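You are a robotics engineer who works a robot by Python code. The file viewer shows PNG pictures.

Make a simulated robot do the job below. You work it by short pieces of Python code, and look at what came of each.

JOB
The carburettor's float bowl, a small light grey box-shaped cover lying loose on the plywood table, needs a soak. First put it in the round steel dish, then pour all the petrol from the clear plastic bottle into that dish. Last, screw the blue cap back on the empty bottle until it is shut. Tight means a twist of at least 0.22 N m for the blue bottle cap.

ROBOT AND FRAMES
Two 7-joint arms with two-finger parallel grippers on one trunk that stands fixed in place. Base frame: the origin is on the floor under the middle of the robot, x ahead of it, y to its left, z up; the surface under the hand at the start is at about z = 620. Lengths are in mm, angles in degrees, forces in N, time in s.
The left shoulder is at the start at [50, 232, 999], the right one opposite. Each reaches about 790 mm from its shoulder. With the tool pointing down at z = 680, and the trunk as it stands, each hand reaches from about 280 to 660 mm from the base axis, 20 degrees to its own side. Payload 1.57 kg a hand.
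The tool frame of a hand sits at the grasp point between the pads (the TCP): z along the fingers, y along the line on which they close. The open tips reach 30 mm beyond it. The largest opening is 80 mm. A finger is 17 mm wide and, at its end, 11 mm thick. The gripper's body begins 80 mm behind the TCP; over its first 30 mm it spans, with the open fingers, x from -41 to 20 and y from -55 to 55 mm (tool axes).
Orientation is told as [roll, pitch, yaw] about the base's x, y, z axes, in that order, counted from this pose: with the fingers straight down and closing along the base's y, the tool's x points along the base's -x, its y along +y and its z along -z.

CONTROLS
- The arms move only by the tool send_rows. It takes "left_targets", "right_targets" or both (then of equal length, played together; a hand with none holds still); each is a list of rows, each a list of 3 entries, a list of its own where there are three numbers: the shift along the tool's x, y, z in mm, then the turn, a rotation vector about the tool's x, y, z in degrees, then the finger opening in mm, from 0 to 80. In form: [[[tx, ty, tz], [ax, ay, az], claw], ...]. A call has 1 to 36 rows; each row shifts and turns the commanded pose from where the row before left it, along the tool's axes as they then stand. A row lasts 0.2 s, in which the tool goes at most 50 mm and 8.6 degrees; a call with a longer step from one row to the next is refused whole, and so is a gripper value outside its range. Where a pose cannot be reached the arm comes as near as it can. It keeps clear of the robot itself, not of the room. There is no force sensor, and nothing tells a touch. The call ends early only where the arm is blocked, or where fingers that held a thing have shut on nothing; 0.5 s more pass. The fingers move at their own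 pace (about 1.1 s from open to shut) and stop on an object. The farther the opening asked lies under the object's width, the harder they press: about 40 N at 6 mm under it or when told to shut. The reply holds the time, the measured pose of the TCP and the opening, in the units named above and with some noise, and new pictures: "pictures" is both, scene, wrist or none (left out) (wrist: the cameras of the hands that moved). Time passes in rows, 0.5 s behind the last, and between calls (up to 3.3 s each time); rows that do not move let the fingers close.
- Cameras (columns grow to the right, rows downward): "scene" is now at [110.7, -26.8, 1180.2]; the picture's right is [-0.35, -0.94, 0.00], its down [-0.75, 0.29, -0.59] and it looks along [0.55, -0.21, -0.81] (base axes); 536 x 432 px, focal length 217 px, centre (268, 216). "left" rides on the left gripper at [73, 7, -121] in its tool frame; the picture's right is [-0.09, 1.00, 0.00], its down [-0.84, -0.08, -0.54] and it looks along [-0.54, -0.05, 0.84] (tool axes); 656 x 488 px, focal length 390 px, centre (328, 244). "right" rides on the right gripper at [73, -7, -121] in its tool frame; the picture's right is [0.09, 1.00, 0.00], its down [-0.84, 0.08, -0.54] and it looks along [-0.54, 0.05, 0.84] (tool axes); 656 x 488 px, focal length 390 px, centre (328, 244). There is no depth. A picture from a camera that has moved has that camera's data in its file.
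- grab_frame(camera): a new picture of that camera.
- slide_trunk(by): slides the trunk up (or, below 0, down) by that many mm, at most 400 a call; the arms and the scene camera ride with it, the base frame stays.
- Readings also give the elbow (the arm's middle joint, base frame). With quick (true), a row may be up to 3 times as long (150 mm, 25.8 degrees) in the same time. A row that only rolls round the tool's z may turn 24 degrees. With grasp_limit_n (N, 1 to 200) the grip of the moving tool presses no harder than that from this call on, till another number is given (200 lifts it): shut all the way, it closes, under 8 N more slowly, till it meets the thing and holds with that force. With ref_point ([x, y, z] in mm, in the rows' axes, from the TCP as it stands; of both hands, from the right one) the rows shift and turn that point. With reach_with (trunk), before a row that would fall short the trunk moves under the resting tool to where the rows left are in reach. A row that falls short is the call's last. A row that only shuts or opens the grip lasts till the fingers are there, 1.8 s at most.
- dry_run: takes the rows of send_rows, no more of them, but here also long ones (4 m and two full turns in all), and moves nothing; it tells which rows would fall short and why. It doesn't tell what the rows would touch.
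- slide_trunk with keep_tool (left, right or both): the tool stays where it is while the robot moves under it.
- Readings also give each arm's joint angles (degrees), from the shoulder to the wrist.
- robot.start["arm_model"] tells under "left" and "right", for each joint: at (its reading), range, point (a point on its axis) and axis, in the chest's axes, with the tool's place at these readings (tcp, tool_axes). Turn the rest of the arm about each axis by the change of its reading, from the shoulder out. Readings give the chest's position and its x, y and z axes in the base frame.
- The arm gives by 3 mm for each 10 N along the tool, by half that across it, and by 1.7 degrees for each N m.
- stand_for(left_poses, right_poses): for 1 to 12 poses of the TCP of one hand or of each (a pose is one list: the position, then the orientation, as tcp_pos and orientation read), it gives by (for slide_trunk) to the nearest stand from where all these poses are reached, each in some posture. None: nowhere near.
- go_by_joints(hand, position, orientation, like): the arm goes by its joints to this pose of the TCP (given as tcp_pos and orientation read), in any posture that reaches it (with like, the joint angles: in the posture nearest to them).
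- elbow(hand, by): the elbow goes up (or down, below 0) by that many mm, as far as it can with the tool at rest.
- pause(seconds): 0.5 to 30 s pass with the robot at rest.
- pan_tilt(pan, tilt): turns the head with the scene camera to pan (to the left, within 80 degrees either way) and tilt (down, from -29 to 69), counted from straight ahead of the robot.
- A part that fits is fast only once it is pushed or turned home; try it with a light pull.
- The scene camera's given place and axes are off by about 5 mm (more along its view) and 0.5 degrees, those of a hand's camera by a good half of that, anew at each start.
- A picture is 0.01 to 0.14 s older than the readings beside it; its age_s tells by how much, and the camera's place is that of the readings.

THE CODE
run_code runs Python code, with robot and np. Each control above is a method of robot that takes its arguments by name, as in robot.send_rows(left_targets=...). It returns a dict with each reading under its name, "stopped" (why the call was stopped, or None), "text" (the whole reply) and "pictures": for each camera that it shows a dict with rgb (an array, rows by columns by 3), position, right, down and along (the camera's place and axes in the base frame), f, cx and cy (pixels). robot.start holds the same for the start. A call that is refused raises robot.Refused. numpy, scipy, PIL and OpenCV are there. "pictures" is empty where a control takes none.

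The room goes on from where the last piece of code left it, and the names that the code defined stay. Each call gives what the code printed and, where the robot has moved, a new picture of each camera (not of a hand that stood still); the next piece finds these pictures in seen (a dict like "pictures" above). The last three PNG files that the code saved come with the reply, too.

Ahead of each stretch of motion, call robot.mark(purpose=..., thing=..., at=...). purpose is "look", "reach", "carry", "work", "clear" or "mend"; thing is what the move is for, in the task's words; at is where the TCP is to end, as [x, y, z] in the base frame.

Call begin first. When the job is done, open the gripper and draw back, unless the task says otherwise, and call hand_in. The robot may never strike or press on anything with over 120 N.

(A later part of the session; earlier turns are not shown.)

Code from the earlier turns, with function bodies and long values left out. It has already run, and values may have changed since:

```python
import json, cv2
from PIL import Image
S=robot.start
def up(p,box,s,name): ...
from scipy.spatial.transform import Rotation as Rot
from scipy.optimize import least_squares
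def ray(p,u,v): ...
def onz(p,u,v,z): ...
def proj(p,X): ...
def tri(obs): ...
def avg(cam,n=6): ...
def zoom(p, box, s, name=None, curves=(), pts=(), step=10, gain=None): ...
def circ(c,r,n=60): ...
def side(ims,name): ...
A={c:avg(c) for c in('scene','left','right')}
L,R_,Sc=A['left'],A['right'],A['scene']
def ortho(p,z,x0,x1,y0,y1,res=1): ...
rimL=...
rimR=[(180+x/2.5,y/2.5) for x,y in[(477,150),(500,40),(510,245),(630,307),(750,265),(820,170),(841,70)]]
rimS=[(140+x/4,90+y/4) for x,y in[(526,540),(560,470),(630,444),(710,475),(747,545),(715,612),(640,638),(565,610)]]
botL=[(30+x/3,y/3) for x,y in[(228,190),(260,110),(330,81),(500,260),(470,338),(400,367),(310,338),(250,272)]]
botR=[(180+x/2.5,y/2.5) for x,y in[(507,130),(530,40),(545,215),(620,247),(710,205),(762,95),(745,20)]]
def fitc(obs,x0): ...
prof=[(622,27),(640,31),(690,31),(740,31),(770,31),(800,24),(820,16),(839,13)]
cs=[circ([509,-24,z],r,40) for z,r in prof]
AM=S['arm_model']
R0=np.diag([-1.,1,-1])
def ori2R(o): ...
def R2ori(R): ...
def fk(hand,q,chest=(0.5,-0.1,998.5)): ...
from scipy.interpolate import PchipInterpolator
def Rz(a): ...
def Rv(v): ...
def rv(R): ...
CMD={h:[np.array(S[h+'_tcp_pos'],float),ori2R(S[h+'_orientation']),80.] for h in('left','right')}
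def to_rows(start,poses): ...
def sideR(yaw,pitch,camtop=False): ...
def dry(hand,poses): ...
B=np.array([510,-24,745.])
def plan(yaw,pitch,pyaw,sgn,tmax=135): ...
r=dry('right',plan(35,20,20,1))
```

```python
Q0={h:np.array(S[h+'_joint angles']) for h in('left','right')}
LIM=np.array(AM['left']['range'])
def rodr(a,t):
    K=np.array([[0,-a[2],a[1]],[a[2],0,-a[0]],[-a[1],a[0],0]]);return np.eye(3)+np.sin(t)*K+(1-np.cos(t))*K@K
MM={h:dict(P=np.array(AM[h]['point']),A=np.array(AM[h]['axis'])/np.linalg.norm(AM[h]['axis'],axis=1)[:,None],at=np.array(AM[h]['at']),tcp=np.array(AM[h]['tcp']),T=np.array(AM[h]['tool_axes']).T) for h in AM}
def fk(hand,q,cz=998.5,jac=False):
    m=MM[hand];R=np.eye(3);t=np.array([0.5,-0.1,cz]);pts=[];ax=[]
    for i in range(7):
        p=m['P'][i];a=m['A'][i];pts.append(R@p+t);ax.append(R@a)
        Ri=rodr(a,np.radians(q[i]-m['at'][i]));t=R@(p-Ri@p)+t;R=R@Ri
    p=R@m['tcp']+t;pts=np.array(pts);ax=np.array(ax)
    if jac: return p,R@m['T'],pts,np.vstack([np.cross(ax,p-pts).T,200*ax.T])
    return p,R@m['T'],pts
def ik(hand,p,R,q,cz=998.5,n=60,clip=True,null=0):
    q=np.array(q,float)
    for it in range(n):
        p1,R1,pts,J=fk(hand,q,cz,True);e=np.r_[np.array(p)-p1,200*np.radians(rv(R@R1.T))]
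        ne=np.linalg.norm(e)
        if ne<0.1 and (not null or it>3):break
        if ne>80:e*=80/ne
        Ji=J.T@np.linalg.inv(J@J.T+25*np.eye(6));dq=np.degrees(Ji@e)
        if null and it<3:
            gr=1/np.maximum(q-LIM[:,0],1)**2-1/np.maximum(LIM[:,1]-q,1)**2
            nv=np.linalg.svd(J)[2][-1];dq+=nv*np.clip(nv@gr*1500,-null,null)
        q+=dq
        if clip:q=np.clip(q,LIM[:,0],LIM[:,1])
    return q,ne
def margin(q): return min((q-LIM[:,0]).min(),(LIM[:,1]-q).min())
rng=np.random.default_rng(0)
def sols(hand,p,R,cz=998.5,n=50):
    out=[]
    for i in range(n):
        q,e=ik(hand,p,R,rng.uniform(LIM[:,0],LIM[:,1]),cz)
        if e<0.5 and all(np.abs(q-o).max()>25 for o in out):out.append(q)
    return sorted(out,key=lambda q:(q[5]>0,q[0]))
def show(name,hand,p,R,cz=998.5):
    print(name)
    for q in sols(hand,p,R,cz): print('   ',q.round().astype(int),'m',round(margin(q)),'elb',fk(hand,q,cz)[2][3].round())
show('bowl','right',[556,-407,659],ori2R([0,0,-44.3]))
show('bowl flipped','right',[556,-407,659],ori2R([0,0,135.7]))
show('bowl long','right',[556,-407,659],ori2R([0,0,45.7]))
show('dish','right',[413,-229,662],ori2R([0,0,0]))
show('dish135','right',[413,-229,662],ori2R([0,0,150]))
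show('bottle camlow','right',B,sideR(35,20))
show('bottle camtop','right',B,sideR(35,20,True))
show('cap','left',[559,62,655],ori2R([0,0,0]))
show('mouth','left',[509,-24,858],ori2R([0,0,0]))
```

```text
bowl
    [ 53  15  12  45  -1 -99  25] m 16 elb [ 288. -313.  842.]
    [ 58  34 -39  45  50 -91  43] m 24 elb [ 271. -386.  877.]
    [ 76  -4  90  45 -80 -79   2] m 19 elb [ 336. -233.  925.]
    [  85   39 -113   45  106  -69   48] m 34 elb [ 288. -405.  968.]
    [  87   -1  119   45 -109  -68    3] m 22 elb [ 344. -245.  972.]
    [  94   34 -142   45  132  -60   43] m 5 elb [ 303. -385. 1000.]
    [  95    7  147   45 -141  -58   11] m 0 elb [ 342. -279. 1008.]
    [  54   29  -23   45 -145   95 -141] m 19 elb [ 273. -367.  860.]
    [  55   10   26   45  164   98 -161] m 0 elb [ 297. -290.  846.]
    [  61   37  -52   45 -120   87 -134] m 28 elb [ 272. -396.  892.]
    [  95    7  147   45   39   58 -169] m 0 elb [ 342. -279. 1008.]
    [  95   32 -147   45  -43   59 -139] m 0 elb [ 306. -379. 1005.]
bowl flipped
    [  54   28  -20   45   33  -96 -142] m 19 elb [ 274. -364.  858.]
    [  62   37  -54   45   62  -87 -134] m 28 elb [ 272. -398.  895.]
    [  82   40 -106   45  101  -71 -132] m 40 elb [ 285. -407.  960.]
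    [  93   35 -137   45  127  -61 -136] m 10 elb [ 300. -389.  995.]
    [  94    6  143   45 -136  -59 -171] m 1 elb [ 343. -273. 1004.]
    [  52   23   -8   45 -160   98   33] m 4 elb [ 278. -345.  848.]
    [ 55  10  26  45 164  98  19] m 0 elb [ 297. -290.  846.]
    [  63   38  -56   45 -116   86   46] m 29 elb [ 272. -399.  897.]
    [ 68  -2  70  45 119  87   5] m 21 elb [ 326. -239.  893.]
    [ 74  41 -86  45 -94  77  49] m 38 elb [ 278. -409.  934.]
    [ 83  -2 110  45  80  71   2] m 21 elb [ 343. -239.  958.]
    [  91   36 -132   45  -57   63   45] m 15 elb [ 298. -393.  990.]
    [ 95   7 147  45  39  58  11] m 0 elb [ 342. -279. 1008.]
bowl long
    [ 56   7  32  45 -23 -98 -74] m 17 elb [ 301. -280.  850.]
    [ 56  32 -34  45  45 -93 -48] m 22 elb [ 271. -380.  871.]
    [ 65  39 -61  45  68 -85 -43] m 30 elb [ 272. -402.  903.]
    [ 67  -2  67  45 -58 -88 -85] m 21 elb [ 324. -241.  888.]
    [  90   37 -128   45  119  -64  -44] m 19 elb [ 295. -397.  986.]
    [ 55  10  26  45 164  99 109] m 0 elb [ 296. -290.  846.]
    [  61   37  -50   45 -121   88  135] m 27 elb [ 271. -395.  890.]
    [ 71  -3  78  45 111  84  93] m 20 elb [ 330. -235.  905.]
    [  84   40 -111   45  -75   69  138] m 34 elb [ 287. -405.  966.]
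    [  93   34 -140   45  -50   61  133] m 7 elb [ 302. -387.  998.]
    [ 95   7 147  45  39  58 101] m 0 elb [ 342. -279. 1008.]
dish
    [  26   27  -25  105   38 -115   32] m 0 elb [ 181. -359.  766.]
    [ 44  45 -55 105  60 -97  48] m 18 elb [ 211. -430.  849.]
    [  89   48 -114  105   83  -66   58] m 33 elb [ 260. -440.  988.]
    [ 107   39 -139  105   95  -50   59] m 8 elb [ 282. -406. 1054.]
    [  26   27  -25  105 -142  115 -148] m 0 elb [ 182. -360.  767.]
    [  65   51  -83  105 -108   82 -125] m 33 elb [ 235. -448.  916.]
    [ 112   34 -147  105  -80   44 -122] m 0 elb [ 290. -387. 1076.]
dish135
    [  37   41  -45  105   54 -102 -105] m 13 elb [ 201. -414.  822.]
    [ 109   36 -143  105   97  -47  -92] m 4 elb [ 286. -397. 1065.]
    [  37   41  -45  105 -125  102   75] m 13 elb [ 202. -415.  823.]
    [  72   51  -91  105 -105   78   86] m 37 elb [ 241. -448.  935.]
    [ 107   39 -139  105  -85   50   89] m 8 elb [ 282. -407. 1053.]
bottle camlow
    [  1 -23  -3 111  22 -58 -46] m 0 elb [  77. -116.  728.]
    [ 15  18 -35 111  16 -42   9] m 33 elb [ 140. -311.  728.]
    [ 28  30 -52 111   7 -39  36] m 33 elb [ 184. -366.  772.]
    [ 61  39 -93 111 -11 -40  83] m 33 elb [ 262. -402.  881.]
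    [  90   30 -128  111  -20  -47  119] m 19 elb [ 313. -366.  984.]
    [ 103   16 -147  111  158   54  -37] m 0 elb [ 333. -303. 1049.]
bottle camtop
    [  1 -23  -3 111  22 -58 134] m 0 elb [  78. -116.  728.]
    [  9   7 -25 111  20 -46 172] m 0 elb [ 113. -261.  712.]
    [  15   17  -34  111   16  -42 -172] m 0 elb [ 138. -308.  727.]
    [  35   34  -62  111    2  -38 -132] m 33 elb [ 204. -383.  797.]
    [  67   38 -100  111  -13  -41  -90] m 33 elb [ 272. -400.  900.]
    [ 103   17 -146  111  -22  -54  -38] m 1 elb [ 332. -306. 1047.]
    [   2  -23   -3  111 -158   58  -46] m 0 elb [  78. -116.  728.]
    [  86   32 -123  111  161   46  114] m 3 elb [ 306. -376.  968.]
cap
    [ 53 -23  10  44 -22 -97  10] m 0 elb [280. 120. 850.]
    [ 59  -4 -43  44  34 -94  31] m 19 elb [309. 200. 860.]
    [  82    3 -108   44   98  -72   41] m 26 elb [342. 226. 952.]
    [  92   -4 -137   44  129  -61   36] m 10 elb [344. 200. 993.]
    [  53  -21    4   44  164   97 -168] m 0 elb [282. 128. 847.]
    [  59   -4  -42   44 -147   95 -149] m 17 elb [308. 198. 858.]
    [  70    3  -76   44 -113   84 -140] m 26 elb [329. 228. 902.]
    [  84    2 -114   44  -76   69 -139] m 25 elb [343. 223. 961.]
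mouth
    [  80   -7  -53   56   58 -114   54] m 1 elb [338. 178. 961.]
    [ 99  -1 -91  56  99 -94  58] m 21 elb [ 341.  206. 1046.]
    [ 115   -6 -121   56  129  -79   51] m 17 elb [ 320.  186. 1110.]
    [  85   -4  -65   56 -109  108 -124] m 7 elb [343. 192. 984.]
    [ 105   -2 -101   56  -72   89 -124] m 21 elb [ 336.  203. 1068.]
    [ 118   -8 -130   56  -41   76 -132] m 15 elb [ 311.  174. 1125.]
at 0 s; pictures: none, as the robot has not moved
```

```python
for seed in([70,40,-70,50,70,-88,45],[85,39,-105,50,100,-75,48],[95,36,-130,50,120,-65,45],[60,33,-40,50,50,-100,43]):
    q,e=ik('right',[556,-407,750],ori2R([0,0,-44.3]),seed);print(q.round(),e)
    for s in np.linspace(0,1,9):
        p,R,pts=fk('right',Q0['right']+(q-Q0['right'])*s);print('   ',p.round(),pts[5].round(),pts[3].round())
print(robot.stand_for(right_poses=[[556,-407,750,0,0,-44.3],[556,-407,659,0,0,-44.3]],left_poses=[[559,62,655,0,0,0],[509,-24,880,0,0,90]])['text'])
```

```text
[ 75.  44. -66.  53.  73. -94.  51.] 0.08860172179186221
    [ 446. -353. 1025.] [ 446. -354. 1235.] [ 173. -422. 1189.]
    [ 492. -398. 1073.] [ 392. -478. 1240.] [ 117. -466. 1166.]
    [ 521. -495. 1137.] [ 339. -578. 1201.] [  76. -499. 1121.]
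    [ 518. -631. 1151.] [ 309. -642. 1128.] [  59. -520. 1063.]
    [ 507. -747. 1073.] [ 317. -664. 1043.] [  69. -527. 1004.]
    [ 519. -776.  932.] [ 360. -645.  970.] [ 104. -519.  955.]
    [ 552. -698.  800.] [ 427. -589.  928.] [ 156. -498.  927.]
    [ 573. -553.  735.] [ 498. -506.  926.] [ 216. -465.  924.]
    [ 556. -407.  750.] [ 556. -407.  960.] [ 271. -422.  947.]
[  93.   44. -105.   53.   99.  -81.   52.] 0.001012556271110597
    [ 446. -353. 1025.] [ 446. -354. 1235.] [ 173. -422. 1189.]
    [ 480. -407. 1065.] [ 388. -491. 1233.] [ 111. -467. 1167.]
    [ 505. -506. 1111.] [ 329. -597. 1181.] [  67. -500. 1121.]
    [ 510. -637. 1100.] [ 301. -657. 1092.] [  52. -521. 1061.]
    [ 517. -731. 1003.] [ 317. -666.  996.] [  68. -527. 1002.]
    [ 545. -729.  862.] [ 370. -631.  924.] [ 110. -519.  960.]
    [ 578. -636.  752.] [ 441. -565.  894.] [ 168. -498.  945.]
    [ 584. -509.  715.] [ 507. -485.  909.] [ 227. -466.  960.]
    [ 556. -407.  750.] [ 556. -407.  960.] [ 274. -425. 1003.]
[ 104.   40. -132.   53.  119.  -72.   49.] 0.0008382179876543322
    [ 446. -353. 1025.] [ 446. -354. 1235.] [ 173. -422. 1189.]
    [ 471. -413. 1057.] [ 384. -503. 1225.] [ 106. -469. 1166.]
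    [ 494. -515. 1087.] [ 322. -613. 1157.] [  62. -504. 1114.]
    [ 506. -638. 1053.] [ 298. -666. 1051.] [  50. -523. 1049.]
    [ 527. -708.  937.] [ 323. -660.  946.] [  74. -526.  990.]
    [ 565. -677.  797.] [ 383. -608.  877.] [ 125. -514.  954.]
    [ 592. -574.  705.] [ 454. -535.  859.] [ 187. -489.  950.]
    [ 586. -470.  691.] [ 515. -463.  889.] [ 245. -454.  982.]
    [ 556. -407.  750.] [ 556. -407.  960.] [ 282. -410. 1041.]
[  64.   37.  -37.   53.   51. -103.   46.] 0.0005011613132927711
    [ 446. -353. 1025.] [ 446. -354. 1235.] [ 173. -422. 1189.]
    [ 500. -396. 1080.] [ 393. -473. 1243.] [ 119. -468. 1162.]
    [ 529. -493. 1156.] [ 341. -571. 1209.] [  81. -502. 1114.]
    [ 517. -635. 1182.] [ 311. -636. 1142.] [  65. -522. 1054.]
    [ 493. -762. 1112.] [ 315. -663. 1061.] [  74. -526.  991.]
    [ 495. -805.  967.] [ 354. -650.  986.] [ 107. -515.  937.]
    [ 529. -733.  821.] [ 420. -598.  939.] [ 159. -489.  902.]
    [ 561. -578.  742.] [ 494. -514.  930.] [ 218. -450.  891.]
    [ 556. -407.  750.] [ 556. -407.  960.] [ 276. -399.  906.]
by: None
at 0 s; pictures: scene
```

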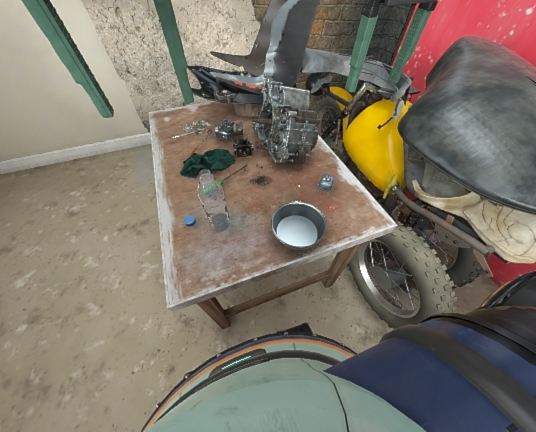

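```python
def jpath(hand,qa,qb,verbose=True,cz=998.5):
    Ps=[fk(hand,qa+(qb-qa)*s,cz) for s in np.linspace(0,1,41)]
    ln=sum(np.linalg.norm(Ps[i+1][0]-Ps[i][0]) for i in range(40));an=sum(np.linalg.norm(rv(Ps[i][1].T@Ps[i+1][1])) for i in range(40))
    print('  from',qa.round(),'to',qb.round(),'len',round(ln),'ang',round(an))
    if verbose:
        for p,R,pts in Ps[::5]:print('      tcp',p.round(),'wr',pts[5].round(),'el',pts[3].round(),'cam',(p+R@[73,0,-121]).round())
pb=[556,-407,760]
print('no flip');qn,e=ik('right',pb,ori2R([0,0,-44.3]),[80,44,-80,53,-98,90,-129]);jpath('right',Q0['right'],qn)
qn2,e=ik('right',pb,ori2R([0,0,-44.3]),[100,40,-120,53,-70,75,-129]);jpath('right',Q0['right'],qn2)
qn3,e=ik('right',pb,ori2R([0,0,135.7]),[100,40,-120,53,-70,75,49]);jpath('right',Q0['right'],qn3,False)
qn3,e=ik('right',pb,ori2R([0,0,135.7]),[100,40,-120,53,110,-75,-129]);jpath('right',Q0['right'],qn3,False)
for dy,j7 in((0,-125),(-44,-81),(-90,-35),(180,55)):
  qd,e=ik('right',[413,-229,770],ori2R([0,0,dy]),[80,55,-83,105,-108,90,j7])
  for top in(True,False):
    qg,e=ik('right',B-90*np.array([.82,.57,0])+[0,0,30],sideR(35,15,top),[30,40,-62,125,2,-45,-132 if top else 48]);print(dy,top,round(e));jpath('right',qd,qg,dy==-44)
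for k,ps in(('right_poses',[[556,-407,750,0,0,-44.3],[556,-407,659,0,0,-44.3]]),('left_poses',[[559,62,655,0,0,0]]),('left_poses',[[509,-24,880,0,0,90]]),('left_poses',[[509,-24,860,0,0,0]])):
    print(ps,robot.stand_for(**{k:ps})['text'])
print(dry('left',[([559,62,760],ori2R([0,0,0]),60),([559,62,655],ori2R([0,0,0]),60),([540,62,880],ori2R([0,0,0]),60),([509,-24,880],ori2R([0,0,90]),60),([509,-24,858],ori2R([0,0,90]),60),([509,-24,858],ori2R([0,0,-60]),60),([509,-24,858],ori2R([0,0,-210]),60)])['text'])
```

```text
no flip
  from [ -29.  138.   37.   78.  -50.   97. -163.] to [  82.   45.  -79.   53.  -98.   91. -128.] len 761 ang 98
      tcp [ 446. -353. 1025.] wr [ 446. -354. 1235.] el [ 173. -422. 1189.] cam [ 373. -353. 1146.]
      tcp [ 414. -477. 1030.] wr [ 391. -481. 1239.] el [ 114. -466. 1167.] cam [ 333. -453. 1143.]
      tcp [ 371. -567.  991.] wr [ 335. -583. 1197.] el [  73. -499. 1123.] cam [ 294. -530. 1103.]
      tcp [ 344. -612.  917.] wr [ 306. -646. 1121.] el [  56. -520. 1065.] cam [ 277. -575. 1035.]
      tcp [ 348. -611.  833.] wr [ 316. -665. 1034.] el [  67. -527. 1006.] cam [ 290. -581.  959.]
      tcp [ 382. -574.  764.] wr [ 363. -642.  962.] el [ 104. -520.  960.] cam [ 333. -553.  895.]
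      tcp [ 435. -516.  726.] wr [ 432. -583.  925.] el [ 158. -500.  936.] cam [ 392. -497.  859.]
      tcp [ 495. -457.  724.] wr [ 502. -501.  930.] el [ 218. -468.  940.] cam [ 453. -427.  856.]
      tcp [ 556. -407.  760.] wr [ 556. -407.  970.] el [ 271. -426.  970.] cam [ 504. -356.  881.]
  from [ -29.  138.   37.   78.  -50.   97. -163.] to [ 100.   43. -120.   53.  -70.   76. -129.] len 773 ang 116
      tcp [ 446. -353. 1025.] wr [ 446. -354. 1235.] el [ 173. -422. 1189.] cam [ 373. -353. 1146.]
      tcp [ 408. -483. 1022.] wr [ 385. -497. 1230.] el [ 108. -468. 1167.] cam [ 328. -462. 1136.]
      tcp [ 363. -569.  967.] wr [ 324. -606. 1170.] el [  63. -502. 1118.] cam [ 287. -541. 1082.]
      tcp [ 342. -597.  877.] wr [ 298. -662. 1072.] el [  50. -522. 1055.] cam [ 274. -576.  999.]
      tcp [ 357. -573.  787.] wr [ 320. -663.  972.] el [  70. -527.  997.] cam [ 298. -566.  915.]
      tcp [ 397. -515.  722.] wr [ 378. -620.  904.] el [ 117. -517.  959.] cam [ 348. -520.  855.]
      tcp [ 448. -453.  695.] wr [ 450. -549.  882.] el [ 178. -494.  951.] cam [ 407. -456.  830.]
      tcp [ 501. -413.  706.] wr [ 513. -473.  907.] el [ 236. -460.  976.] cam [ 460. -395.  840.]
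      tcp [ 556. -407.  760.] wr [ 556. -407.  970.] el [ 277. -419. 1030.] cam [ 504. -356.  881.]
  from [ -29.  138.   37.   78.  -50.   97. -163.] to [ 101.   43. -120.   53.  -69.   76.   51.] len 773 ang 246
  from [ -29.  138.   37.   78.  -50.   97. -163.] to [ 100.   43. -120.   53.  110.  -76. -129.] len 972 ang 288
0 True 0
  from [  79.   53.  -81.  111.  -96.   93. -123.] to [  21.   49.  -54.  130.   -8.  -36. -125.] len 482 ang 178
0 False 0
  from [  79.   53.  -81.  111.  -96.   93. -123.] to [ 21.  49. -54. 130.  -8. -37.  55.] len 483 ang 305
-44 True 0
  from [ 79.  53. -81. 111. -96.  93. -79.] to [  21.   49.  -54.  130.   -8.  -36. -125.] len 482 ang 162
      tcp [ 413. -229.  770.] wr [ 413. -229.  980.] el [ 240. -456.  966.] cam [ 360. -178.  891.]
      tcp [ 382. -143.  758.] wr [ 401. -220.  953.] el [ 237. -454.  943.] cam [ 336. -147.  892.]
      tcp [355. -70. 777.] wr [ 386. -213.  927.] el [ 230. -452.  920.] cam [ 317. -124.  902.]
      tcp [344. -19. 814.] wr [ 369. -206.  905.] el [ 221. -451.  897.] cam [ 307. -110.  916.]
      tcp [354.   6. 852.] wr [ 351. -201.  885.] el [ 209. -449.  876.] cam [ 308. -104.  928.]
      tcp [381.   7. 875.] wr [ 332. -197.  867.] el [ 194. -447.  856.] cam [ 318. -105.  934.]
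      tcp [413. -12. 870.] wr [ 312. -194.  852.] el [ 176. -446.  838.] cam [ 333. -111.  929.]
      tcp [437. -41. 834.] wr [ 291. -193.  840.] el [ 156. -444.  822.] cam [ 348. -121.  910.]
      tcp [436. -75. 775.] wr [ 270. -192.  829.] el [ 135. -442.  809.] cam [ 356. -132.  877.]
-44 False 0
  from [ 79.  53. -81. 111. -96.  93. -79.] to [ 21.  49. -54. 130.  -8. -37.  55.] len 483 ang 269
      tcp [ 413. -229.  770.] wr [ 413. -229.  980.] el [ 240. -456.  966.] cam [ 360. -178.  891.]
      tcp [ 382. -143.  758.] wr [ 401. -220.  953.] el [ 237. -454.  943.] cam [ 357. -129.  897.]
      tcp [355. -70. 777.] wr [ 386. -213.  927.] el [ 230. -452.  920.] cam [ 366. -100.  914.]
      tcp [343. -19. 814.] wr [ 369. -206.  905.] el [ 221. -451.  897.] cam [386. -94. 925.]
      tcp [353.   6. 852.] wr [ 351. -201.  885.] el [ 209. -449.  876.] cam [ 410. -107.  914.]
      tcp [381.   7. 875.] wr [ 332. -197.  867.] el [ 194. -447.  856.] cam [ 423. -128.  878.]
      tcp [413. -12. 870.] wr [ 312. -194.  852.] el [ 176. -446.  838.] cam [ 413. -146.  826.]
      tcp [437. -41. 834.] wr [ 291. -192.  840.] el [ 156. -444.  822.] cam [ 378. -155.  774.]
      tcp [436. -75. 775.] wr [ 270. -192.  829.] el [ 135. -442.  809.] cam [ 325. -153.  736.]
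-90 True 0
  from [ 79.  53. -81. 111. -96.  93. -33.] to [  21.   49.  -54.  130.   -8.  -36. -125.] len 482 ang 156
-90 False 0
  from [ 79.  53. -81. 111. -96.  93. -33.] to [ 21.  49. -54. 130.  -8. -37.  55.] len 482 ang 233
180 True 0
  from [ 79.  53. -81. 111. -96.  93.  57.] to [  21.   49.  -54.  130.   -8.  -36. -125.] len 482 ang 181
180 False 0
  from [ 79.  53. -81. 111. -96.  93.  57.] to [ 21.  49. -54. 130.  -8. -37.  55.] len 482 ang 178
[[556, -407, 750, 0, 0, -44.3], [556, -407, 659, 0, 0, -44.3]] by: -100.0
[[559, 62, 655, 0, 0, 0]] by: -100.0
[[509, -24, 880, 0, 0, 90]] by: 100.0
[[509, -24, 860, 0, 0, 0]] by: 0.0
every row is in reach
at 0 s; pictures: scene
```

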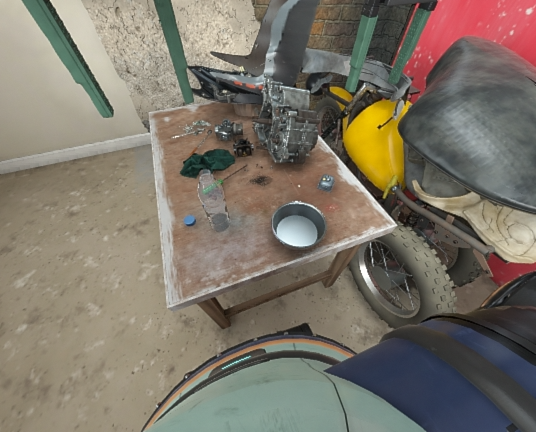

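```python
def track(hand,q,poses,cz=998.5,null=0,n=10):
    out=[];p0,Ra,_=fk(hand,q,cz)
    for ps in poses:
        p,R=np.array(ps[0],float),ps[1];w=rv(Ra.T@R);em=0
        for s in np.linspace(0,1,n+1)[1:]:
            q,e=ik(hand,p0+(p-p0)*s,Ra@Rv(w*s),q,cz,null=null);em=max(em,e)
        out.append((q.copy(),em));p0,Ra=p,R
    return out
for pm in([400,-370,900],[360,-370,900],[330,-370,900],[380,-380,850],[350,-380,850],[330,-390,850],[380,-400,820]):
    (qa,e),=track('right',Q0['right'],[(pm,ori2R([0,0,-25]))]);print(pm,qa.round(),round(e,1),'first leg',np.linalg.norm(np.array(pm)-CMD['right'][0]).round())
    for seed in([60,35,-45,53,-125,100,-135],[80,44,-80,53,-98,90,-129],[100,40,-120,53,-70,75,-129]):
        qb,e=ik('right',[545,-405,780],ori2R([0,0,-44.3]),seed)
        T=np.array([fk('right',qa+(qb-qa)*s)[0] for s in np.linspace(0,1,31)])
        u=(T[-1]-T[0])/np.linalg.norm(T[-1]-T[0]);dev=np.linalg.norm(np.cross(T-T[0],u),axis=1).max()
        print('    ',qb.round(),'len',np.linalg.norm(np.diff(T,axis=0),axis=1).sum().round(),'dev',dev.round(),T.min(0).round())
show('bottle camtop 65','right',B,sideR(65,10,True))
print('engine',tri([(R_,316,340),(Sc,140+610/4,90+95/4)]))
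print('lever',tri([(R_,104,84),(Sc,140+1020/4,90+347/4)]),tri([(R_,104,84),(Sc,140+978/4,90+430/4)]))
side([zoom(Sc,(330,20,536,300),3,step=20),zoom(R_,(0,0,220,350),2.4,step=20)],'a.png')
```

```text
[400, -370, 900] [ -23.  124.   23.  103.  -60.   80. -131.] 0.0 first leg 134.0
     [  66.   41.  -41.   59. -123.  107. -130.] len 499.0 dev 192.0 [ 383. -560.  750.]
     [  83.   48.  -79.   59.  -97.   93. -125.] len 481.0 dev 175.0 [ 374. -535.  735.]
     [ 104.   45. -121.   59.  -70.   78. -127.] len 508.0 dev 159.0 [ 366. -505.  703.]
[360, -370, 900] [ -13.  117.   19.  112.  -64.   84. -126.] 0.0 first leg 153.0
     [  66.   41.  -41.   59. -123.  107. -130.] len 418.0 dev 147.0 [ 360. -525.  760.]
     [  83.   48.  -79.   59.  -97.   93. -125.] len 395.0 dev 126.0 [ 360. -493.  745.]
     [ 104.   45. -121.   59.  -70.   78. -127.] len 425.0 dev 112.0 [ 359. -457.  714.]
[330, -370, 900] [  -4.  111.   15.  118.  -67.   89. -123.] 0.0 first leg 171.0
     [  66.   41.  -41.   59. -123.  107. -130.] len 368.0 dev 112.0 [ 330. -496.  769.]
     [  83.   48.  -79.   59.  -97.   93. -125.] len 344.0 dev 88.0 [ 330. -460.  753.]
     [ 104.   45. -121.   59.  -70.   78. -127.] len 381.0 dev 98.0 [ 330. -420.  724.]
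[380, -380, 850] [ -23.  118.   18.  110.  -67.   75. -128.] 0.0 first leg 189.0
     [  66.   41.  -41.   59. -123.  107. -130.] len 424.0 dev 159.0 [ 380. -540.  745.]
     [  83.   48.  -79.   59.  -97.   93. -125.] len 408.0 dev 141.0 [ 375. -511.  726.]
     [ 104.   45. -121.   59.  -70.   78. -127.] len 444.0 dev 130.0 [ 363. -478.  692.]
[350, -380, 850] [ -14.  112.   14.  116.  -71.   80. -125.] 0.0 first leg 201.0
     [  66.   41.  -41.   59. -123.  107. -130.] len 364.0 dev 125.0 [ 350. -510.  754.]
     [  83.   48.  -79.   59.  -97.   93. -125.] len 345.0 dev 104.0 [ 350. -477.  734.]
     [ 104.   45. -121.   59.  -70.   78. -127.] len 385.0 dev 112.0 [ 350. -440.  701.]
[330, -390, 850] [  -4.  104.    8.  119.  -76.   87. -125.] 0.1 first leg 213.0
     [  66.   41.  -41.   59. -123.  107. -130.] len 314.0 dev 91.0 [ 330. -484.  761.]
     [  83.   48.  -79.   59.  -97.   93. -125.] len 301.0 dev 73.0 [ 330. -448.  742.]
     [ 104.   45. -121.   59.  -70.   78. -127.] len 351.0 dev 107.0 [ 330. -413.  711.]
[380, -400, 820] [ -25.  115.   16.  108.  -71.   73. -130.] 0.0 first leg 220.0
     [  66.   41.  -41.   59. -123.  107. -130.] len 401.0 dev 147.0 [ 380. -542.  735.]
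     [  83.   48.  -79.   59.  -97.   93. -125.] len 390.0 dev 128.0 [ 372. -514.  715.]
     [ 104.   45. -121.   59.  -70.   78. -127.] len 434.0 dev 127.0 [ 359. -483.  680.]
bottle camtop 65
    [ 15  -2  -1  92  70 -68 113] m 21 elb [ 144. -219.  719.]
    [ 28  30 -41  92 103 -32 116] m 52 elb [ 185. -369.  774.]
    [ 49  41 -75  92 156 -15  81] m 8 elb [ 231. -412.  850.]
    [  60   42  -91   92 -164  -14   48] m 0 elb [ 251. -416.  884.]
    [  70   41 -104   92 -136  -18   25] m 28 elb [ 268. -413.  912.]
    [  83   37 -124   92 -109  -28    9] m 23 elb [ 293. -395.  958.]
    [  16   10  -14   92 -100   56  -64] m 33 elb [ 151. -278.  725.]
    [  18  -23   20   92 -129   87  -78] m 0 elb [ 153. -124.  744.]
    [ 30  33 -46  92 -72  29 -66] m 52 elb [ 191. -379.  784.]
    [ 47  41 -72  92 -32  16 -93] m 52 elb [ 227. -410.  843.]
    [  54   42  -82   92   -7   14 -114] m 52 elb [ 240. -415.  865.]
    [  65   42  -97   92   32   16 -145] m 27 elb [ 260. -415.  898.]
engine (array([ 725.1, -343.3,  810.7]), [array([-0.7, -2.1]), array([-0.5, -0.7])])
lever (array([ 477.5, -620. ,  661.1]), [array([-8.2, -8.7]), array([-3.5, -1. ])]) (array([ 526.4, -724.8,  457.9]), [array([-4.7, -5. ]), array([-2.2, -0.7])])
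at 0 s; pictures: a.png
```

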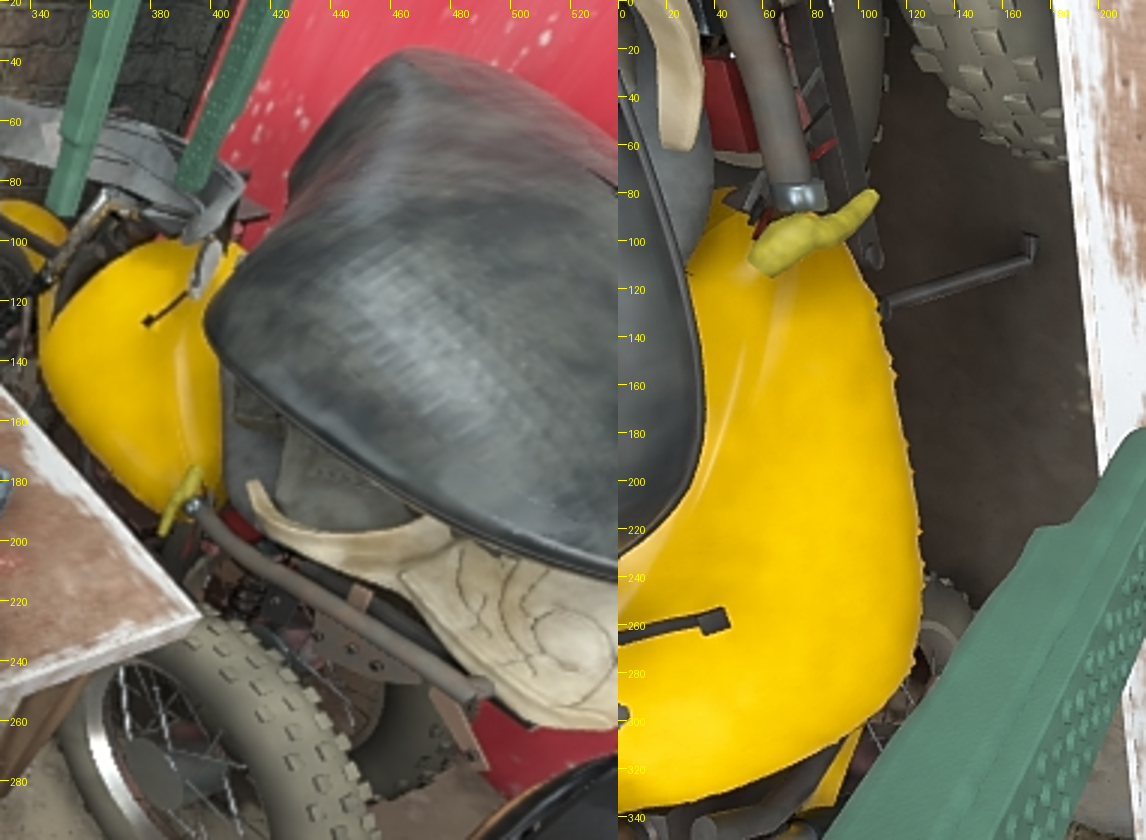

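```python
def smooth(start,wps,v=40,w=7.5,n=None,ramp=2.5):
    al=[start]+[(np.array(p,float),R,g) for p,R,g in wps]
    d=[0]+[max(np.linalg.norm(b[0]-a[0])/v,np.linalg.norm(rv(a[1].T@b[1]))/w,0.05) for a,b in zip(al,al[1:])]
    t=np.cumsum(d)
    qs=[Rot.from_matrix(a[1]).as_quat() for a in al]
    for i in range(1,len(qs)):
        if qs[i]@qs[i-1]<0:qs[i]=-qs[i]
    F=PchipInterpolator(t,np.array([np.r_[a[0],q,a[2]] for a,q in zip(al,qs)]))
    ts=np.linspace(0,t[-1],600);Y=F(ts);Rs=Rot.from_quat(Y[:,3:7])
    ds=np.maximum(np.maximum(np.linalg.norm(np.diff(Y[:,:3],axis=0),axis=1)/v,np.degrees((Rs[:-1].inv()*Rs[1:]).magnitude())/w),1e-6)
    s=np.r_[0,np.cumsum(ds)]
    def prof(n):
        k=np.arange(n)+0.5;return np.minimum(1,np.minimum(k,n-k)/ramp)
    if n is None:
        n=1
        while prof(n).sum()<s[-1]:n+=1
    c=np.cumsum(prof(n));Y=F(np.interp(c/c[-1]*s[-1],s,ts))
    return [(y[:3],Rot.from_quat(y[3:7]).as_matrix(),float(np.clip(y[7],0,80))) for y in Y]
LAST=dict(S);VIEWS=[]
def rep(r,hands=('left','right')):
    LAST.update(r);print('t',r.get('clock'),'stopped',r['stopped'],'chest',r.get('chest position'))
    for h in hands:
        if h+'_tcp_pos' in r: print(h,r[h+'_tcp_pos'],r[h+'_orientation'],'open',r[h+'_opening'],'q',r[h+'_joint angles'],'el',r[h+'_elbow'],'err',(r[h+'_tcp_pos']-CMD[h][0]).round(1),rv(ori2R(r[h+'_orientation'])@CMD[h][1].T).round(2))
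def send(left=None,right=None,**kw):
    d={h:list(p) for h,p in(('left',left),('right',right)) if p};n=max(len(p) for p in d.values())
    for h in d:d[h]+=[d[h][-1]]*(n-len(d[h]))
    r=robot.send_rows(**{h+'_targets':to_rows(CMD[h],d[h]) for h in d},**kw)
    for h in d:CMD[h]=[np.array(d[h][-1][0],float),d[h][-1][1],d[h][-1][2]]
    print(n,'rows');rep(r,d.keys())
    if r['stopped'] or 'short' in r['text']:print(r['text']);raise RuntimeError('stopped')
    return r
def sync(h,r=None):
    r=r or LAST;CMD[h]=[np.array(r[h+'_tcp_pos'],float),ori2R(r[h+'_orientation']),CMD[h][2]]
robot.mark(purpose='reach',thing='float bowl',at=[556,-407,659])
r=send(right=smooth(CMD['right'],[([345,-374,895],ori2R([0,0,-25]),62)]))
print(r['text'])
qa=np.array(r['right_joint angles'])
for seed in([60,35,-45,53,-125,100,-135],[70,40,-60,53,-110,95,-130],[80,44,-80,53,-98,90,-129]):
    qb,e=ik('right',[548,-405,780],ori2R([0,0,-44.3]),seed);jpath('right',qa,qb,cz=r['chest position'][2])
```

```text
7 rows
t 1.8 stopped None chest [0.6, 0.3, 997.5]
right [346.5, -373.6, 894.7] [0.0, -0.3, -24.9] open 62.0 q [-10.7, 112.0, 19.4, 115.5, -67.5, 87.3, -124.4] el [90.3, -504.6, 1107.3] err [ 1.5  0.4 -0.3] [-0.13 -0.27  0.1 ]
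clock: 1.8
left_tcp_pos: [411.6, 9.4, 1070.0]
left_orientation: [0.1, 0.0, 0.0]
left_opening: 80.2
left_joint angles: [120.4, 5.5, -77.1, 65.6, 113.4, -115.3, 69.0]
left_elbow: [302.8, 240.3, 1150.6]
right_tcp_pos: [346.5, -373.6, 894.7]
right_orientation: [0.0, -0.3, -24.9]
right_opening: 62.0
right_joint angles: [-10.7, 112.0, 19.4, 115.5, -67.5, 87.3, -124.4]
right_elbow: [90.3, -504.6, 1107.3]
right joints allow a turn about the tool's z of: [320.0, -50.0]
trunk travel left (down, up): [-167.0, 276.0]
chest position: [0.6, 0.3, 997.5]
chest axes: [[1.0, 0.0, 0.0], [0.0, 1.0, 0.0], [0.0, 0.0, 1.0]]
head pan, tilt: [-20.7, 53.7]
  from [ -11.  112.   19.  116.  -68.   87. -124.] to [  67.   40.  -41.   58. -124.  106. -131.] len 389 ang 49
      tcp [ 346. -373.  894.] wr [ 345. -373. 1104.] el [  91. -503. 1108.] cam [ 279. -342. 1014.]
      tcp [ 365. -430.  893.] wr [ 343. -437. 1102.] el [  71. -518. 1068.] cam [ 292. -393. 1009.]
      tcp [ 377. -475.  877.] wr [ 344. -489. 1083.] el [  67. -526. 1023.] cam [ 304. -434.  990.]
      tcp [ 392. -503.  847.] wr [ 354. -525. 1053.] el [  78. -525.  979.] cam [ 321. -461.  962.]
      tcp [ 412. -511.  813.] wr [ 377. -540. 1018.] el [ 103. -517.  941.] cam [ 346. -470.  931.]
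      tcp [ 441. -499.  783.] wr [ 413. -533.  988.] el [ 139. -501.  914.] cam [ 380. -461.  905.]
      tcp [ 476. -474.  764.] wr [ 458. -506.  971.] el [ 183. -478.  901.] cam [ 419. -436.  888.]
      tcp [ 512. -440.  762.] wr [ 505. -462.  971.] el [ 228. -448.  902.] cam [ 459. -399.  886.]
      tcp [ 548. -405.  779.] wr [ 548. -405.  989.] el [ 271. -412.  919.] cam [ 496. -354.  900.]
  from [ -11.  112.   19.  116.  -68.   87. -124.] to [  74.   45.  -59.   58. -110.  100. -127.] len 372 ang 52
      tcp [ 346. -373.  894.] wr [ 345. -373. 1104.] el [  91. -503. 1108.] cam [ 279. -342. 1014.]
      tcp [ 361. -427.  889.] wr [ 343. -438. 1098.] el [  70. -518. 1070.] cam [ 291. -392. 1006.]
      tcp [ 372. -467.  868.] wr [ 345. -491. 1075.] el [  65. -525. 1027.] cam [ 303. -431.  985.]
      tcp [ 387. -489.  836.] wr [ 357. -524. 1041.] el [  76. -526.  986.] cam [ 321. -454.  956.]
      tcp [ 409. -492.  801.] wr [ 381. -536. 1004.] el [ 101. -519.  951.] cam [ 348. -460.  924.]
      tcp [ 439. -478.  772.] wr [ 418. -526.  976.] el [ 138. -505.  927.] cam [ 382. -449.  898.]
      tcp [ 474. -455.  756.] wr [ 463. -498.  961.] el [ 181. -485.  918.] cam [ 421. -424.  884.]
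      tcp [ 511. -428.  757.] wr [ 508. -455.  966.] el [ 225. -458.  925.] cam [ 460. -391.  884.]
      tcp [ 548. -405.  779.] wr [ 548. -405.  989.] el [ 266. -427.  946.] cam [ 496. -354.  900.]
  from [ -11.  112.   19.  116.  -68.   87. -124.] to [  83.   47.  -79.   58.  -97.   93. -126.] len 364 ang 57
      tcp [ 346. -373.  894.] wr [ 345. -373. 1104.] el [  91. -503. 1108.] cam [ 279. -342. 1014.]
      tcp [ 358. -424.  884.] wr [ 343. -441. 1093.] el [  69. -517. 1071.] cam [ 290. -391. 1003.]
      tcp [ 368. -459.  858.] wr [ 345. -493. 1064.] el [  64. -525. 1029.] cam [ 303. -428.  979.]
      tcp [ 383. -474.  822.] wr [ 359. -524. 1025.] el [  75. -526.  989.] cam [ 321. -448.  947.]
      tcp [ 406. -471.  786.] wr [ 386. -531.  987.] el [ 102. -520.  957.] cam [ 349. -449.  914.]
      tcp [ 437. -454.  759.] wr [ 424. -517.  958.] el [ 140. -507.  938.] cam [ 384. -435.  888.]
      tcp [ 472. -431.  745.] wr [ 468. -487.  948.] el [ 183. -488.  934.] cam [ 423. -409.  876.]
      tcp [ 510. -413.  751.] wr [ 512. -447.  958.] el [ 227. -464.  947.] cam [ 461. -380.  879.]
      tcp [ 548. -405.  779.] wr [ 548. -405.  989.] el [ 264. -435.  977.] cam [ 496. -354.  900.]
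at 2 s; pictures: scene, right
```

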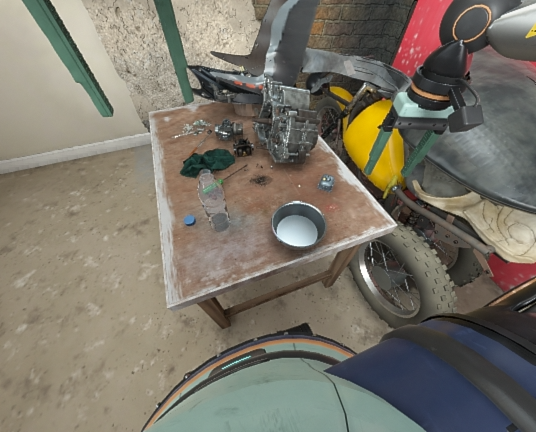

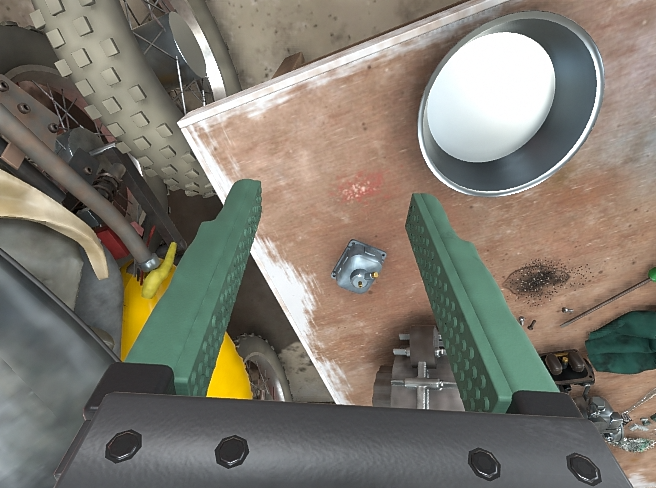

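```python
def snap(cam,n=4):
    p=avg(cam,n);p['cam']=cam;p['read']={k:v for k,v in LAST.items() if k not in('pictures','text')};VIEWS.append(p);return p
for c in A: A[c]['cam']=c;A[c]['read']={k:v for k,v in S.items() if k not in('pictures','text')};VIEWS.append(A[c])
R1=snap('right')
r=robot.go_by_joints(hand='right',position=[548,-405,780],orientation=[0,0,-44.3],like=[83,47,-79,58,-97,93,-126])
CMD['right']=[np.array([548,-405,780.]),ori2R([0,0,-44.3]),62];rep(r);print(r['text'])
R2=snap('right')
```

```text
t 5.4 stopped None chest [0.6, 0.4, 997.9]
left [411.6, 9.5, 1070.0] [0.1, 0.0, 0.0] open 80.2 q [120.3, 5.5, -77.1, 65.7, 113.4, -115.2, 69.0] el [302.8, 240.3, 1150.6] err [0.  0.1 0. ] [0. 0. 0.]
right [548.3, -405.0, 780.6] [-0.1, 0.1, -44.2] open 62.0 q [83.1, 46.8, -78.1, 57.3, -97.8, 93.4, -126.1] el [262.2, -434.3, 977.8] err [0.3 0.  0.6] [-0.    0.14  0.1 ]
clock: 5.4
left_tcp_pos: [411.6, 9.5, 1070.0]
left_orientation: [0.1, 0.0, 0.0]
left_opening: 80.2
left_joint angles: [120.3, 5.5, -77.1, 65.7, 113.4, -115.2, 69.0]
left_elbow: [302.8, 240.3, 1150.6]
right_tcp_pos: [548.3, -405.0, 780.6]
right_orientation: [-0.1, 0.1, -44.2]
right_opening: 62.0
right_joint angles: [83.1, 46.8, -78.1, 57.3, -97.8, 93.4, -126.1]
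right_elbow: [262.2, -434.3, 977.8]
trunk travel left (down, up): [-167.0, 276.0]
chest position: [0.6, 0.4, 997.9]
chest axes: [[1.0, 0.0, 0.0], [0.0, 1.0, -0.0001], [0.0, 0.0001, 1.0]]
head pan, tilt: [-20.7, 53.7]
at 5 s; pictures: scene, right
```

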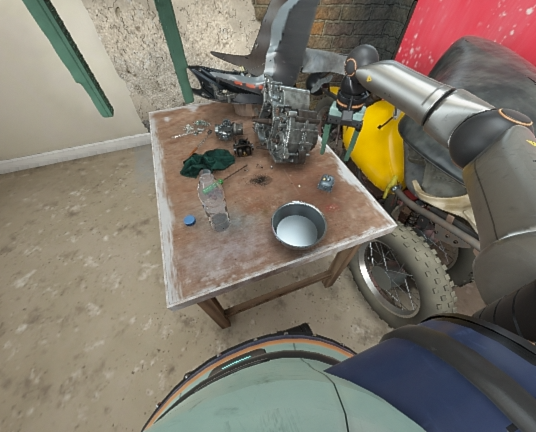

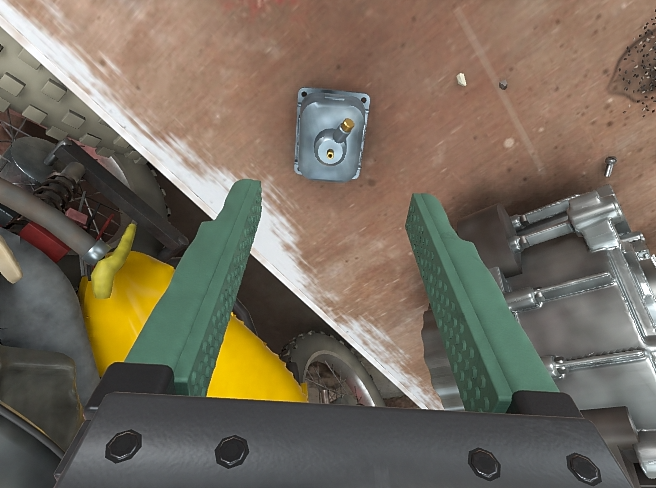

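```python
NOM={'left':(np.array([73,7,-121.]),),'right':(np.array([73,-7,-121.]),)}
CAL={c:np.zeros(6) for c in('left','right','scene')};ZT=622.
def cor(p,cal=None):
    x=(cal or CAL)[p['cam']];M=np.array([p['right'],p['down'],p['along']]).T
    q=dict(p);M2=M@Rv(x[3:]);q['position']=p['position']+M@x[:3];q['right'],q['down'],q['along']=M2.T;return q
def rays(p,uv):
    return p['along']+np.outer((uv[:,0]-p['cx'])/p['f'],p['right'])+np.outer((uv[:,1]-p['cy'])/p['f'],p['down'])
def onzs(p,uv,z):
    d=rays(p,np.asarray(uv,float));return p['position']+d*((z-p['position'][2])/d[:,2])[:,None]
def hp(a,s=1.0):
    g=cv2.cvtColor(a,cv2.COLOR_RGB2GRAY).astype(np.float32);return cv2.GaussianBlur(g,(0,0),s)-cv2.GaussianBlur(g,(0,0),6)
def match(pa,pb,thr=0.75):
    a,b=cor(pa),cor(pb);x0,x1,y0,y1=320,800,-545,155
    s=2.0 if 'scene' in(pa['cam'],pb['cam']) else 1.0
    Ia,Ib=ortho(a,ZT,x0,x1,y0,y1),ortho(b,ZT,x0,x1,y0,y1);ga,gb=hp(Ia,s),hp(Ib,s);out=[];h=18;m=10
    def ok(I):
        I=I.astype(int);return (I[...,0]>=I[...,1]-4)&(I.sum(-1)>150)|(I.min(-1)>150)
    oa,ob=ok(Ia),ok(Ib)
    for i in range(h+m,ga.shape[0]-h-m,16):
        for j in range(h+m,ga.shape[1]-h-m,16):
            X,Y=x1-i,y1-j
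            if np.hypot(X-413,Y+229)<115 or np.hypot(X-560,Y+407)<65 or np.hypot(X-520,Y+24)<65 or np.hypot(X-560,Y-62)<45 or (X>660 and -450<Y<20):continue
            if oa[i-h:i+h,j-h:j+h].mean()<0.97 or ob[i-h:i+h,j-h:j+h].mean()<0.97:continue
            c=cv2.matchTemplate(gb[i-h-m:i+h+m+1,j-h-m:j+h+m+1],ga[i-h:i+h+1,j-h:j+h+1],cv2.TM_CCOEFF_NORMED)
            k,l=np.unravel_index(c.argmax(),c.shape)
            if c[k,l]<thr or k in(0,2*m) or l in(0,2*m):continue
            ck=2*c[k,l]-c[k-1,l]-c[k+1,l];cl=2*c[k,l]-c[k,l-1]-c[k,l+1]
            if min(ck,cl)<0.02/s:continue
            di=k-m+0.5*(c[k+1,l]-c[k-1,l])/ck;dj=l-m+0.5*(c[k,l+1]-c[k,l-1])/cl
            out.append(np.r_[proj(a,[X,Y,ZT]),proj(b,[X-di,Y-dj,ZT])])
    return np.array(out)
def bundle(views):
    global ZT
    Ms=[]
    for i in range(len(views)):
        for j in range(i):
            m=match(views[i],views[j])
            if len(m)>3:Ms.append((views[i],views[j],m))
    print([(a['cam'],b['cam'],len(m)) for a,b,m in Ms])
    cs=list(CAL);sg=np.r_[[2]*3,[.25]*3,[2]*3,[.25]*3,[4]*3,[.4]*3]
    def f(x):
        cal={c:x[6*k:6*k+6] for k,c in enumerate(cs)};r=[x[:18]/sg]
        for a,b,m in Ms:
            e=(onzs(cor(a,cal),m[:,:2],x[18])-onzs(cor(b,cal),m[:,2:],x[18]))[:,:2].ravel()
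            r.append(e/np.sqrt(np.sqrt(1+e**2))*min(1,np.sqrt(10/len(m)))/0.6)
        return np.concatenate(r)
    s=least_squares(f,np.r_[np.concatenate([CAL[c] for c in cs]),ZT])
    for k,c in enumerate(cs):CAL[c]=s.x[6*k:6*k+6]
    ZT=s.x[18];sd=np.sqrt(np.diag(np.linalg.inv(s.jac.T@s.jac)))
    print({c:CAL[c].round(2) for c in cs},'ZT',ZT.round(1),'sd',sd.round(2))
    print([np.median(np.linalg.norm(onzs(cor(a),m[:,:2],ZT)-onzs(cor(b),m[:,2:],ZT),axis=1)).round(2) for a,b,m in Ms])
bundle(VIEWS)
side([zoom(R2,(280,75,385,195),7),zoom(R1,(322,230,395,300),10)],'a.png')
zoom(R2,(210,160,460,260),6,'b.png',pts=[CMD['right'][0]+[0.3,0,0.6]+ori2R(LAST['right_orientation'])@[x,y,30] for x in(-8.5,0,8.5) for y in(-31,31)])
```

```text
[('left', 'scene', 283), ('right', 'scene', 243), ('right', 'left', 223), ('right', 'scene', 160), ('right', 'left', 129), ('right', 'right', 133), ('right', 'scene', 61), ('right', 'left', 61), ('right', 'right', 75), ('right', 'right', 54)]
{'left': array([ 3.15, -0.2 , -3.58, -0.09, -0.12, -0.03]), 'right': array([-2.13, -5.73, -2.06, -0.11, -0.2 ,  0.17]), 'scene': array([-0.54,  2.68,  8.3 ,  0.19, -0.24, -0.07])} ZT 617.6 sd [0.86 1.2  1.3  0.09 0.08 0.06 0.7  0.96 1.18 0.05 0.06 0.05 1.06 1.22
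 1.25 0.08 0.08 0.05 1.41]
[np.float64(0.3), np.float64(0.49), np.float64(0.29), np.float64(0.38), np.float64(0.31), np.float64(0.45), np.float64(0.59), np.float64(0.48), np.float64(0.42), np.float64(0.31)]
at 5 s; pictures: a.png, b.png
```

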